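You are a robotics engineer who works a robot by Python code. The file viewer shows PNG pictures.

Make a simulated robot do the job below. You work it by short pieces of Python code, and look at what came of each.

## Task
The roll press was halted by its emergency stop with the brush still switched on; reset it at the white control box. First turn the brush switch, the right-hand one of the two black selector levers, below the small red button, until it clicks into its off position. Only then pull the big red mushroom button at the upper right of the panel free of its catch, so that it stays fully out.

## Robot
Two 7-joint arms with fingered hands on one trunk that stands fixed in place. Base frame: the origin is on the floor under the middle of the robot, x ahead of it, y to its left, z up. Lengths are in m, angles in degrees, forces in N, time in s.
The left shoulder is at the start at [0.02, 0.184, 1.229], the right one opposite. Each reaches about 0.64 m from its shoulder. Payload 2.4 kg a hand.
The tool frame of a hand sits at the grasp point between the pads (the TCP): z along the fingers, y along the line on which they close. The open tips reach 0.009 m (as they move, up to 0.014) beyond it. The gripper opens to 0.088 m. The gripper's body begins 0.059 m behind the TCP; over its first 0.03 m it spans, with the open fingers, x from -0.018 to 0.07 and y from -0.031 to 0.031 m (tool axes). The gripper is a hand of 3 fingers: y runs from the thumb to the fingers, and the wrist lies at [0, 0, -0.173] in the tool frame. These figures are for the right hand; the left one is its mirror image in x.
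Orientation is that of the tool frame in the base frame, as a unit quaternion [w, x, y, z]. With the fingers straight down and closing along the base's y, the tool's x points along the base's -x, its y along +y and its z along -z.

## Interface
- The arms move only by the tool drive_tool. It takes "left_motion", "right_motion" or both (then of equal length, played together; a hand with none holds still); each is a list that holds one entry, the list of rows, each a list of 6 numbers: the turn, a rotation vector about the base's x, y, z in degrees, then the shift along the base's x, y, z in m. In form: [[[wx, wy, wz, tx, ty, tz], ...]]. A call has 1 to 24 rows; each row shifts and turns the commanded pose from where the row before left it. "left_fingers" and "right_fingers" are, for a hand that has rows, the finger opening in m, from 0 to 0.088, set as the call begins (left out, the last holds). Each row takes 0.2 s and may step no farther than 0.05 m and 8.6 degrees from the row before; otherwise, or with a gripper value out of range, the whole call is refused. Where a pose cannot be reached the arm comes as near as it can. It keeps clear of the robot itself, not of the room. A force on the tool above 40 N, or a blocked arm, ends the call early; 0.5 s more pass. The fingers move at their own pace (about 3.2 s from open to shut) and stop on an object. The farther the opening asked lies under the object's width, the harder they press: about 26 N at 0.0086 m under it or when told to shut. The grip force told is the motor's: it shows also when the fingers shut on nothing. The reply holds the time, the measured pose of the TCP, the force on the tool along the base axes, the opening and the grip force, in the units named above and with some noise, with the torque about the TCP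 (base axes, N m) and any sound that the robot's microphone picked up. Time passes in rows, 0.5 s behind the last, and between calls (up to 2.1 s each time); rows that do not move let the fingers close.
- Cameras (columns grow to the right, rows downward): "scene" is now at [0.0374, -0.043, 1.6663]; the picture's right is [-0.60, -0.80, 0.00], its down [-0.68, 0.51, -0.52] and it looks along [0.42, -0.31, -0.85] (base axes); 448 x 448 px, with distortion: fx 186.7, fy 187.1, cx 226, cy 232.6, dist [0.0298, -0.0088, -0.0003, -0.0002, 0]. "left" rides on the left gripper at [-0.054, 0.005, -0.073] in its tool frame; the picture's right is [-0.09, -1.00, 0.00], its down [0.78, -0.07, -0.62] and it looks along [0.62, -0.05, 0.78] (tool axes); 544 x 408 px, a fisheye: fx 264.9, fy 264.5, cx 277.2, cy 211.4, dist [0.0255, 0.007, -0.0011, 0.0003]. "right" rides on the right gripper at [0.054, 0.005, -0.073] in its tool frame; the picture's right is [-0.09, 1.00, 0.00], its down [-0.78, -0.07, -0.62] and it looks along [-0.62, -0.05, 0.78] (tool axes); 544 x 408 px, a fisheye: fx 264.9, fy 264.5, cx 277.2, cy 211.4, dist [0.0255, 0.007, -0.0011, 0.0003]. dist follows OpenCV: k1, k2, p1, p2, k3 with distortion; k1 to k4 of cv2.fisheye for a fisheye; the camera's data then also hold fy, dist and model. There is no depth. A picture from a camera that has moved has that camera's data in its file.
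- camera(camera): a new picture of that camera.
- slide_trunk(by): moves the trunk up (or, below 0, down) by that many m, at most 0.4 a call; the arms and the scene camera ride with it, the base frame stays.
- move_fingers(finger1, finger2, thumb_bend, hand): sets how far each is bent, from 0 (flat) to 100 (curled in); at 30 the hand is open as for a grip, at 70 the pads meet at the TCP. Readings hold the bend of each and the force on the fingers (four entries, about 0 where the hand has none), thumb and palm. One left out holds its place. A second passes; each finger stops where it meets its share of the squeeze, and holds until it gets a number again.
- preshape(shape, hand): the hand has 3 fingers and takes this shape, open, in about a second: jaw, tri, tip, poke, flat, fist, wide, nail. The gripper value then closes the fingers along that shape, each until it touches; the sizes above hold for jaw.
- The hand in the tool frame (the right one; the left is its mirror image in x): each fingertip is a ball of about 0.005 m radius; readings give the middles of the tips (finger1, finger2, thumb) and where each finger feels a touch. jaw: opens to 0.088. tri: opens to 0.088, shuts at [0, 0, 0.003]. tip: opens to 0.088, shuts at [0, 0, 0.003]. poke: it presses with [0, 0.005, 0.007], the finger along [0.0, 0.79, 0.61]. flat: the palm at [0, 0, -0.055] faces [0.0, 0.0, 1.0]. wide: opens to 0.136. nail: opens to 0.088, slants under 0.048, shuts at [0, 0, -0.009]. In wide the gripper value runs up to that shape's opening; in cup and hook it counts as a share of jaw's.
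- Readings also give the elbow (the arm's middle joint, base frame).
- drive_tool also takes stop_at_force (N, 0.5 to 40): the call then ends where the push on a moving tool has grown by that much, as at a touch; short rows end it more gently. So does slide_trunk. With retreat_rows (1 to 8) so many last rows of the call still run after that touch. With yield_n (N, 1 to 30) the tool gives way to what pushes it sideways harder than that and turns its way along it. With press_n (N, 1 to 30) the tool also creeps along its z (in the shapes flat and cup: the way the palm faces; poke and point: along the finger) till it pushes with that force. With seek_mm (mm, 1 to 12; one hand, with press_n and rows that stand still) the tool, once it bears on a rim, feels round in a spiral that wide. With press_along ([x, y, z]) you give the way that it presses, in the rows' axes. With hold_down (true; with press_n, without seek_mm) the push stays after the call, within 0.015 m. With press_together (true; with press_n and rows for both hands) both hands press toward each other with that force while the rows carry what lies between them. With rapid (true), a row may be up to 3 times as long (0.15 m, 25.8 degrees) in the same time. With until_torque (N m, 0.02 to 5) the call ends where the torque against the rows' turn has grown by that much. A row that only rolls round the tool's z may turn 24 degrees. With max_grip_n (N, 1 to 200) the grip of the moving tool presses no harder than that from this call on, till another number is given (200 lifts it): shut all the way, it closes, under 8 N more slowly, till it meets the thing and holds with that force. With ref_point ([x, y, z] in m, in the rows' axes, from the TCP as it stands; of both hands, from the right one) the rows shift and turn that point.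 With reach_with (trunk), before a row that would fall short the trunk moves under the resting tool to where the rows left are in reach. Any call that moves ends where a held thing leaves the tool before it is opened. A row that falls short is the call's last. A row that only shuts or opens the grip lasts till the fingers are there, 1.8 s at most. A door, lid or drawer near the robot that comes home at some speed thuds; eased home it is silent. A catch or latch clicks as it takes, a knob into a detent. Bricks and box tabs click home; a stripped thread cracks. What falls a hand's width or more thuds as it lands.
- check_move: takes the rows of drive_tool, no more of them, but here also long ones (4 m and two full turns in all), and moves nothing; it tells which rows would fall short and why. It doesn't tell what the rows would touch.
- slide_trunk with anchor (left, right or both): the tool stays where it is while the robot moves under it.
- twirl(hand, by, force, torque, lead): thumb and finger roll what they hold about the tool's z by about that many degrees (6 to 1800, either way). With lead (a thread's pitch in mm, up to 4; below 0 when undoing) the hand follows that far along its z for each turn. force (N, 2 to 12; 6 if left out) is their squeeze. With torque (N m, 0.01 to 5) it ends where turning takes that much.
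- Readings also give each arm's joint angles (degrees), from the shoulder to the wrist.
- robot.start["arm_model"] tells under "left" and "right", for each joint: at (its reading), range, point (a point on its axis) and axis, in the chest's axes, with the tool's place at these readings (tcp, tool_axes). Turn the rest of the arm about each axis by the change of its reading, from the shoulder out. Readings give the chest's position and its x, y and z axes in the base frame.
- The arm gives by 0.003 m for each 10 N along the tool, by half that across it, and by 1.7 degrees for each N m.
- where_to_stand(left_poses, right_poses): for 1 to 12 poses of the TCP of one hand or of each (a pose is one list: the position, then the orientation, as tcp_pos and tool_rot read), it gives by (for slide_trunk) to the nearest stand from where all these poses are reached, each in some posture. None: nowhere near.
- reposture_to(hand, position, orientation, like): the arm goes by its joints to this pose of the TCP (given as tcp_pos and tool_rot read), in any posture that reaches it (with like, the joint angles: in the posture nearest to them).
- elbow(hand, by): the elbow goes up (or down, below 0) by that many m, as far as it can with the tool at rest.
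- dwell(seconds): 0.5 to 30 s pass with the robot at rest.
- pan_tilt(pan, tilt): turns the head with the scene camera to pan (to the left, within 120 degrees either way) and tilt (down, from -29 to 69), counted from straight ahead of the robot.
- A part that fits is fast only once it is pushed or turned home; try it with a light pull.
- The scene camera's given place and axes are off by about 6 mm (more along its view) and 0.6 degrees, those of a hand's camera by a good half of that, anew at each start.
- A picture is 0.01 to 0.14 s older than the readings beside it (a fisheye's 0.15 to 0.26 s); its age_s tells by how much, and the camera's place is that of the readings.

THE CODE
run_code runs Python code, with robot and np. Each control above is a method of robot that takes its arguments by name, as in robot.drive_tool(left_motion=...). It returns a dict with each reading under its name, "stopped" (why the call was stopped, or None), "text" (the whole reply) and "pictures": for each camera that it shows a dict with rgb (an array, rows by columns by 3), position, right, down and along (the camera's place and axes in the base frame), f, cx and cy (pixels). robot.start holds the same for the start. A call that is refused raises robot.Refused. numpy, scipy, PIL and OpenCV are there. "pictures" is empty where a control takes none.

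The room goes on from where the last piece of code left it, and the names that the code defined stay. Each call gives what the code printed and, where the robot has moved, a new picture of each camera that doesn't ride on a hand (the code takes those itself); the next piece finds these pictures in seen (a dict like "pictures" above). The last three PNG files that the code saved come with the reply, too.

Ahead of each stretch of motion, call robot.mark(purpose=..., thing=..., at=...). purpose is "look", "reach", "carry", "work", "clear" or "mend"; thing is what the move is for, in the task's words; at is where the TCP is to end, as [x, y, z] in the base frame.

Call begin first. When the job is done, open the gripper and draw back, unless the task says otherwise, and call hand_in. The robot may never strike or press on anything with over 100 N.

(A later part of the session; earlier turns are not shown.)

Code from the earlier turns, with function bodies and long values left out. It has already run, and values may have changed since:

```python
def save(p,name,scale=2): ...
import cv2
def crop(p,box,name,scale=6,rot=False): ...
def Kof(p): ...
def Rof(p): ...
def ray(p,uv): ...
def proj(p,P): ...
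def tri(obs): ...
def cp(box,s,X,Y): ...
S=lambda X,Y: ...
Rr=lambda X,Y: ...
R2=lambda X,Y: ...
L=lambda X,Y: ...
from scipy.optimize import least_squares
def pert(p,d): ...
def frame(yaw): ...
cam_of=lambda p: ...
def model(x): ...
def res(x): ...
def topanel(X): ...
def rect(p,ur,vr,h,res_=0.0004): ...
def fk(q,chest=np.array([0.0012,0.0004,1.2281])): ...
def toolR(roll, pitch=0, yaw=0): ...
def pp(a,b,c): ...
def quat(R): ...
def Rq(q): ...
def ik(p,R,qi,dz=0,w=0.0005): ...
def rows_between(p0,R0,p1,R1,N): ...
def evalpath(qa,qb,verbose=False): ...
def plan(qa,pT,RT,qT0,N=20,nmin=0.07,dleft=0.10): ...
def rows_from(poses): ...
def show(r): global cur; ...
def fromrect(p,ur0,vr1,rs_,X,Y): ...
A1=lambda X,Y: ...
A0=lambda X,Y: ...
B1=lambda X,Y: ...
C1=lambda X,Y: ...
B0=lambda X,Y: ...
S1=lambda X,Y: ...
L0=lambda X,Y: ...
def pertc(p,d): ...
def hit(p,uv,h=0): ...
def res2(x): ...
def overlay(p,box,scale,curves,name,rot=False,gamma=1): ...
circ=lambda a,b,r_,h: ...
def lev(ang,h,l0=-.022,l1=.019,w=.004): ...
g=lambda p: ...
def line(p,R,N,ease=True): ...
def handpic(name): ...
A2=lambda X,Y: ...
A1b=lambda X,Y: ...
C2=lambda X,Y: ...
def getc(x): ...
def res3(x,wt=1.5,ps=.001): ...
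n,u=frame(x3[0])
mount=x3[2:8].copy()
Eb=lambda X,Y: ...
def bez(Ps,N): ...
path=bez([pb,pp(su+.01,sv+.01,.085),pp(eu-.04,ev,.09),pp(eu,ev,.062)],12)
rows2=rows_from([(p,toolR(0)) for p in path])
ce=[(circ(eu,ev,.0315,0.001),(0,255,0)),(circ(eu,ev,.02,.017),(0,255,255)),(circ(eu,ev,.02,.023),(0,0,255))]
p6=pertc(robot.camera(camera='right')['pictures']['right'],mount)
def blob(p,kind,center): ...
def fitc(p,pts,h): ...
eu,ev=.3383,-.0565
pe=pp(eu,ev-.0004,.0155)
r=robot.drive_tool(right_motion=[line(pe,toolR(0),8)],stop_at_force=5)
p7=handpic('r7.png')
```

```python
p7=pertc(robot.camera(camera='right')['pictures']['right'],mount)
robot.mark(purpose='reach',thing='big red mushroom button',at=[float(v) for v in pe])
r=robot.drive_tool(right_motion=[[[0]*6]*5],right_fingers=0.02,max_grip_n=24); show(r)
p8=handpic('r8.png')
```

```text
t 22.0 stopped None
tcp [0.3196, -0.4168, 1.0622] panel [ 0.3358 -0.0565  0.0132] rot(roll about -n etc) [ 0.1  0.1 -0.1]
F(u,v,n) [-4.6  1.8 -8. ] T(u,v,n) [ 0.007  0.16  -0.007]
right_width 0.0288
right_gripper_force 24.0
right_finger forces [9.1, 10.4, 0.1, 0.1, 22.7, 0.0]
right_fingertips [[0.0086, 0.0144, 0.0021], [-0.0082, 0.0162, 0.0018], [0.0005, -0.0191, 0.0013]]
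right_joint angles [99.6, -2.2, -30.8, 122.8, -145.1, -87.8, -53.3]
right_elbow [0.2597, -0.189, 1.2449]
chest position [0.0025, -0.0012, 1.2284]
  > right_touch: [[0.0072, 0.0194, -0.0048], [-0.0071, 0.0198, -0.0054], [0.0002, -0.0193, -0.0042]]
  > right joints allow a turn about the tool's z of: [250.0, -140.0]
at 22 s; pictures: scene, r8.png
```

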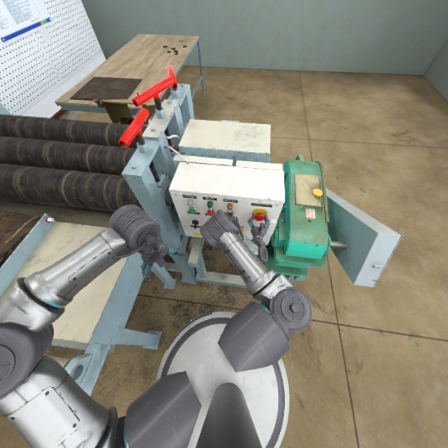

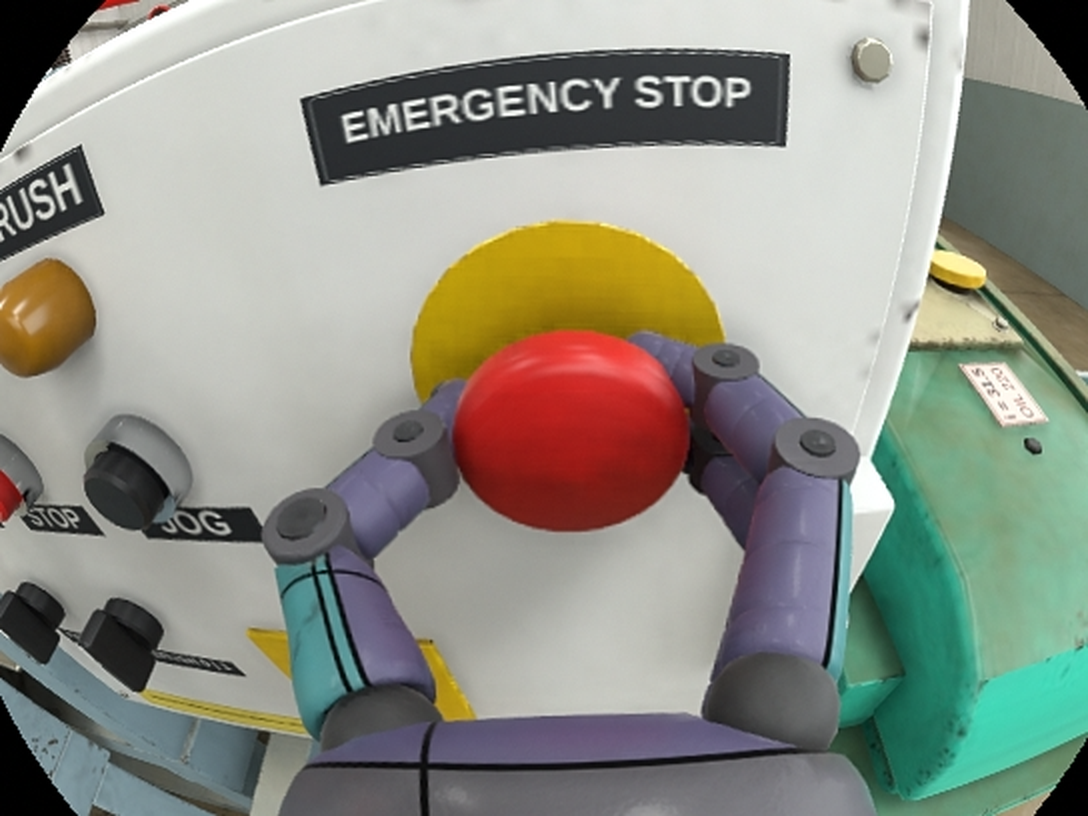

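```python
pe2=pe+0.012*n
robot.mark(purpose='work',thing='big red mushroom button',at=[float(v) for v in pe2])
r=robot.drive_tool(right_motion=[line(pe2,toolR(0),7,ease=False)],stop_at_force=24); show(r)
p9=handpic('r9.png')
def caph(p):
    d=fitc(p,blob(p,'y',pp(eu,ev,.02)),.001)[0]; pts=blob(p,'red',pp(eu,ev,.025))
    hs=np.array([.018,.024,.03,.036,.042]);f=np.array([fitc(p,pts,h)[0] for h in hs])
    h=np.interp(d[1],f[:,1],hs); return d,round(h,4),round(np.interp(h,hs,f[:,2]),4)
for p in (p6,p7,p8,p9): print(caph(p))
```

```text
t 23.9 stopped None
tcp [0.3154, -0.4128, 1.0621] panel [ 0.336  -0.0566  0.019 ] rot(roll about -n etc) [ 0.1  0.1 -0.3]
F(u,v,n) [ -3.7   2.4 -19.5] T(u,v,n) [0.014 0.15  0.014]
right_width 0.0216
right_gripper_force 5.7
right_finger forces [4.9, 6.4, 0.0, 0.0, 9.0, 0.0]
right_fingertips [[0.0083, 0.0143, 0.0032], [-0.009, 0.0153, 0.004], [0.0002, -0.0179, 0.0026]]
right_joint angles [99.7, -3.1, -30.1, 124.8, -144.1, -89.2, -52.5]
right_elbow [0.2591, -0.1809, 1.2476]
chest position [0.0031, -0.0009, 1.2295]
  > right_touch: [[0.0074, 0.019, -0.0066], [-0.0075, 0.0214, -0.0062], [-0.0013, -0.0189, -0.006]]
  > right joints allow a turn about the tool's z of: [250.0, -40.0]
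  > heard: click
(array([ 0.3383, -0.0565,  0.0313]), np.float64(0.022), np.float64(0.0201))
(array([ 0.3377, -0.0582,  0.0319]), np.float64(0.0219), np.float64(0.0218))
(array([ 0.3355, -0.0569,  0.0319]), np.float64(0.0226), np.float64(0.0219))
(array([ 0.3368, -0.0572,  0.0322]), np.float64(0.0307), np.float64(0.0221))
at 24 s; pictures: scene, r9.png
```

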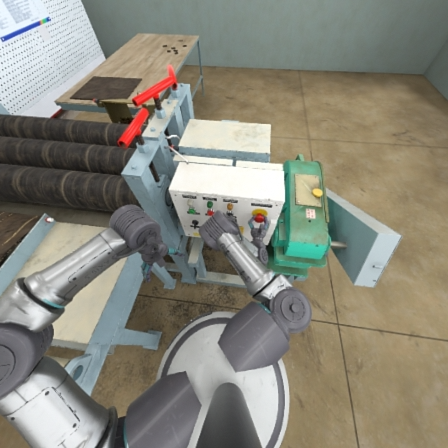

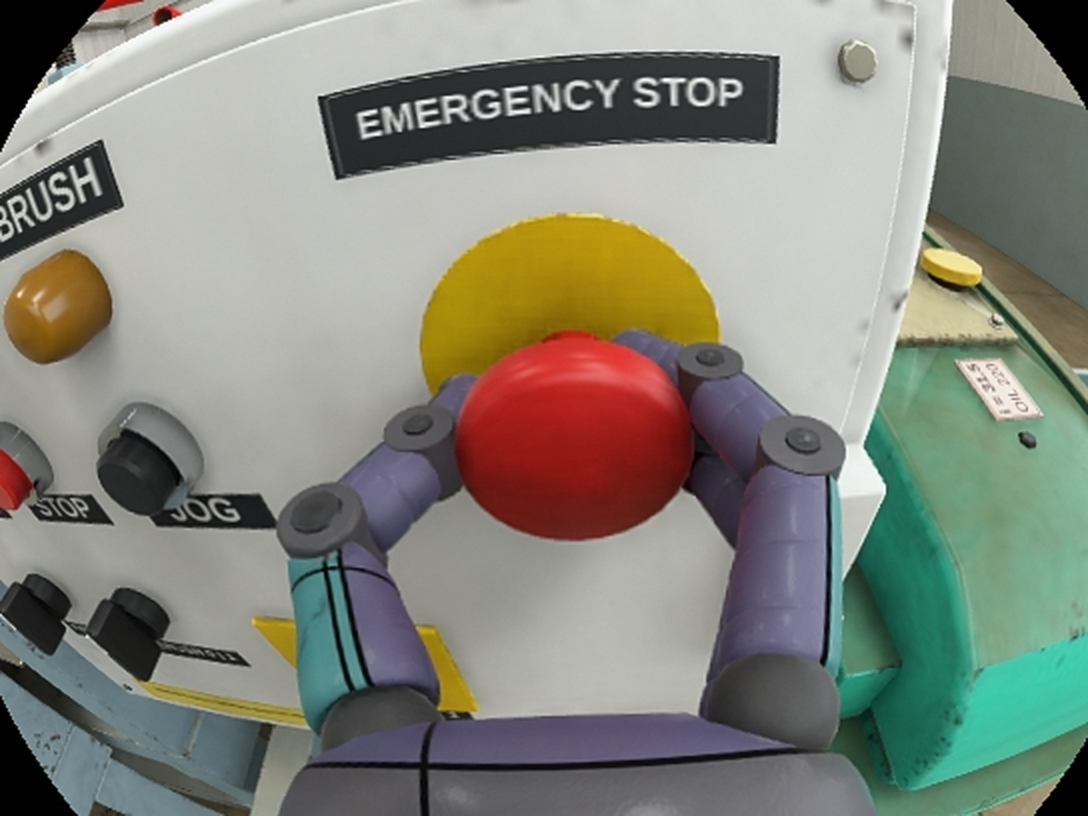

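```python
cmd=(pe2.copy(),toolR(0))
robot.mark(purpose='clear',thing='big red mushroom button',at=[float(v) for v in pe2])
r=robot.drive_tool(right_motion=[[[0]*6]],right_fingers=0.058); show(r)
p10=handpic('r10.png'); print(caph(p10))
pend=pp(eu-.015,ev-.02,.125)
print(robot.check_move(right_motion=[rows_from([(p,toolR(0)) for p in bez([pe2,pe2+.06*n,pend],7)])])['text'])
```

```text
t 27.1 stopped None
tcp [0.317, -0.4124, 1.0633] panel [ 0.3346 -0.0554  0.0181] rot(roll about -n etc) [-0.   0.1 -0.2]
F(u,v,n) [-0.2  0.9  0.5] T(u,v,n) [-0.021  0.01   0.021]
right_width 0.0555
right_gripper_force 0.1
right_finger forces [0.1, 0.0, 0.0, 0.0, 0.0, 0.0]
right_fingertips [[0.0079, 0.0343, 0.0032], [-0.0085, 0.034, 0.0029], [0.0, -0.0351, 0.002]]
right_joint angles [99.8, -3.2, -30.5, 123.8, -144.4, -88.0, -53.0]
right_elbow [0.2615, -0.1852, 1.2485]
chest position [0.0008, -0.0004, 1.2307]
  > right joints allow a turn about the tool's z of: [250.0, -40.0]
(array([ 0.3363, -0.0572,  0.0317]), np.float64(0.0302), np.float64(0.0216))
every row is in reach
right fingertips at the last pose, as now bent (base frame): [[0.227, -0.354, 1.051], [0.227, -0.354, 1.035], [0.275, -0.305, 1.043]]
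at 27 s; pictures: scene, r10.png
```

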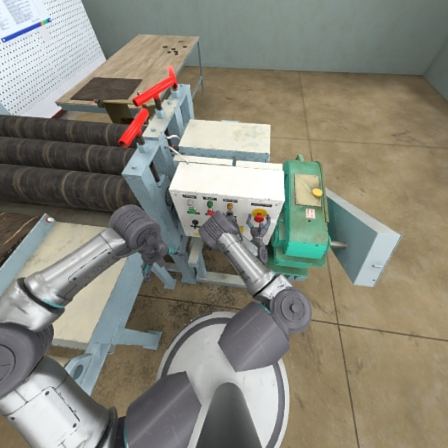

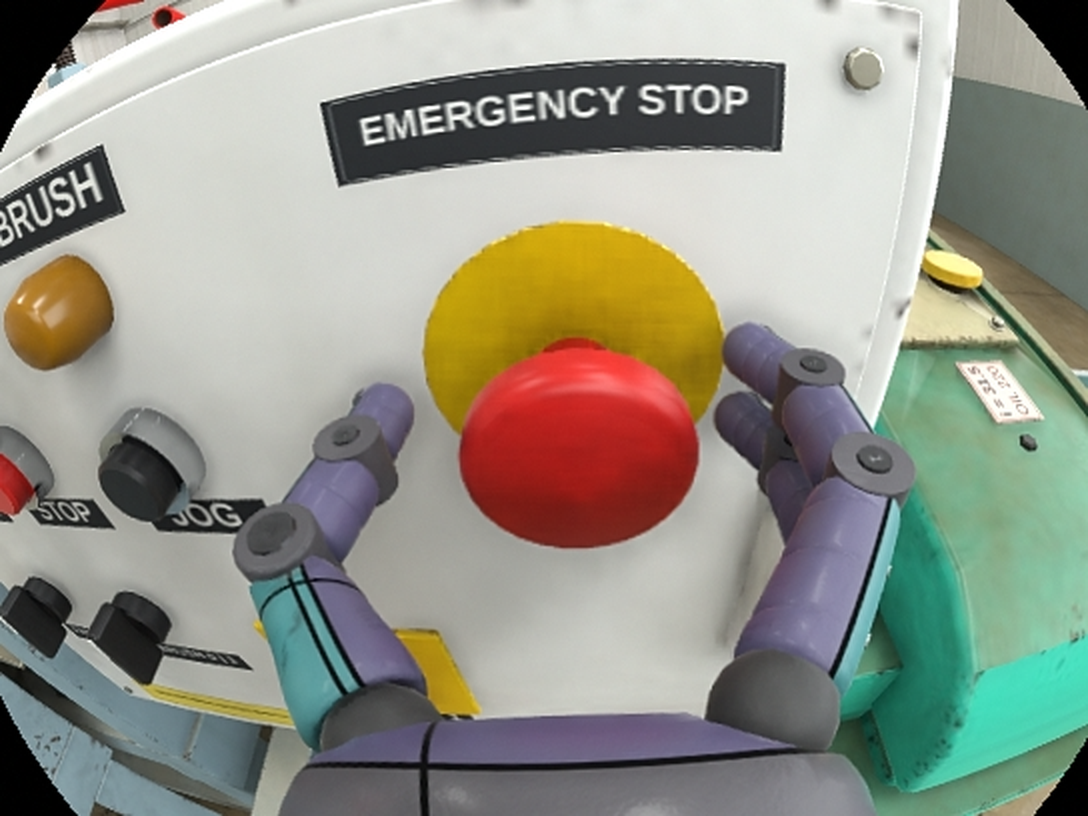

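```python
pn=np.array(cur['right_tcp_pos'])
pend=pp(eu-.02,ev-.02,.125)
rows=rows_from([(p,toolR(0)) for p in bez([pn,pn+.07*n,pend],7)])
chk=robot.check_move(right_motion=[rows])['text'];print(chk)
if chk.startswith('every'):
    robot.mark(purpose='clear',thing='big red mushroom button',at=[float(v) for v in pend])
    r=robot.drive_tool(right_motion=[rows],right_fingers=0.088); show(r)
    p11=handpic('r11.png'); print(caph(p11))
    s11=robot.camera(camera='scene')['pictures']['scene']; crop(s11,(160,170,300,280),'c.png',7)
```

```text
every row is in reach
right fingertips at the last pose, as now bent (base frame): [[0.221, -0.346, 1.049], [0.221, -0.346, 1.033], [0.27, -0.297, 1.041]]
t 29.0 stopped None
tcp [0.2443, -0.3193, 1.0406] panel [ 0.3204 -0.0781  0.1354] rot(roll about -n etc) [ 0.1  0.1 -0.1]
F(u,v,n) [-0.   0.  -0.4] T(u,v,n) [ 0.007 -0.03  -0.021]
right_width 0.087
right_gripper_force 0.1
right_finger forces [0.0, 0.1, 0.1, 0.1, 0.1, 0.0]
right_fingertips [[0.0074, 0.0482, 0.0032], [-0.008, 0.0488, 0.0032], [-0.0001, -0.0497, 0.0023]]
right_joint angles [91.6, -11.1, -9.2, 138.0, -120.7, -108.2, -45.8]
right_elbow [0.2556, -0.1426, 1.209]
chest position [0.0008, -0.0003, 1.2306]
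  > right joints allow a turn about the tool's z of: [220.0, -10.0]
(array([ 0.3355, -0.0587,  0.0317]), np.float64(0.03), np.float64(0.0201))
at 29 s; pictures: scene, r11.png, c.png
```

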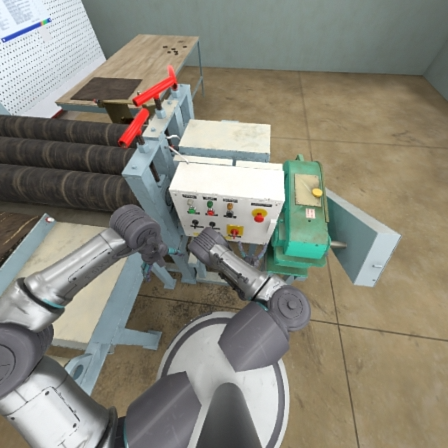

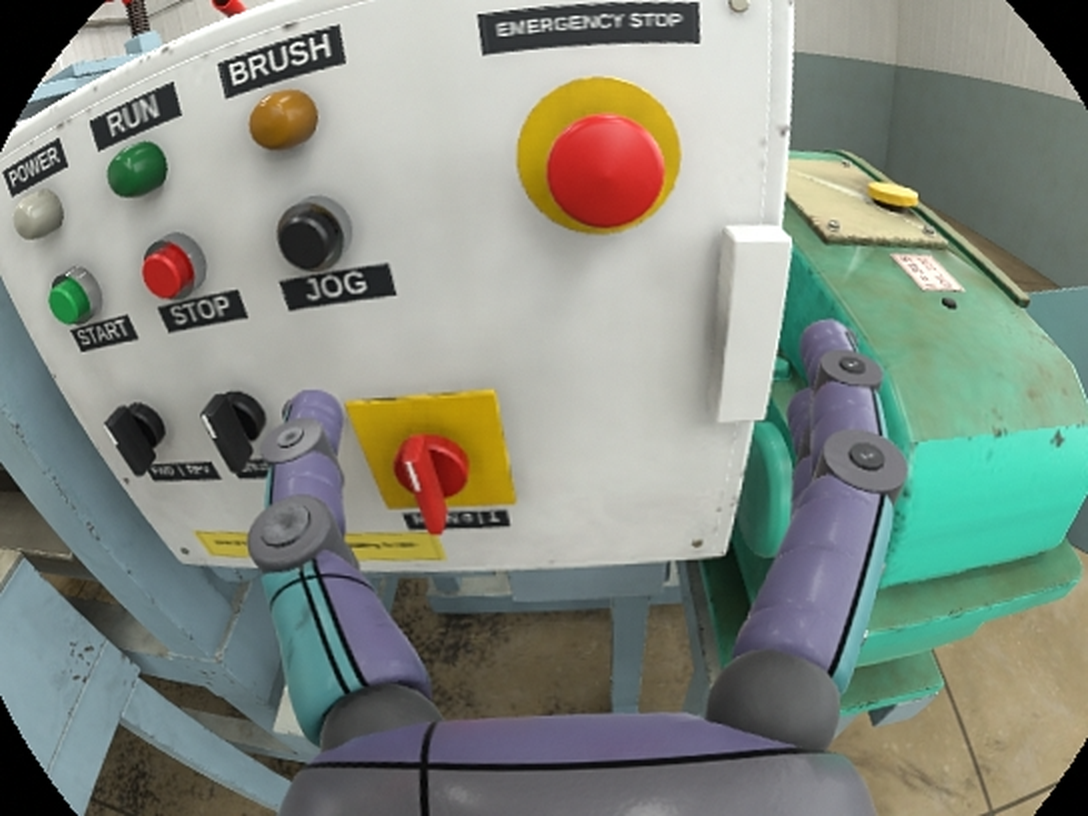

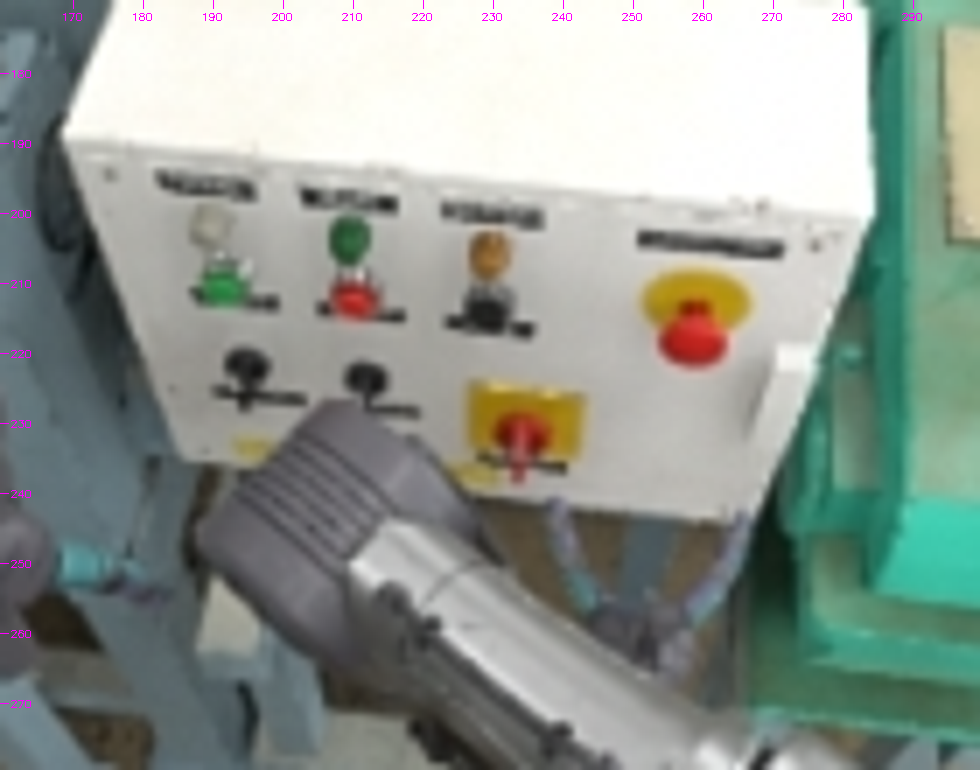

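Request:
hand_in()

```text
Handed in.
```

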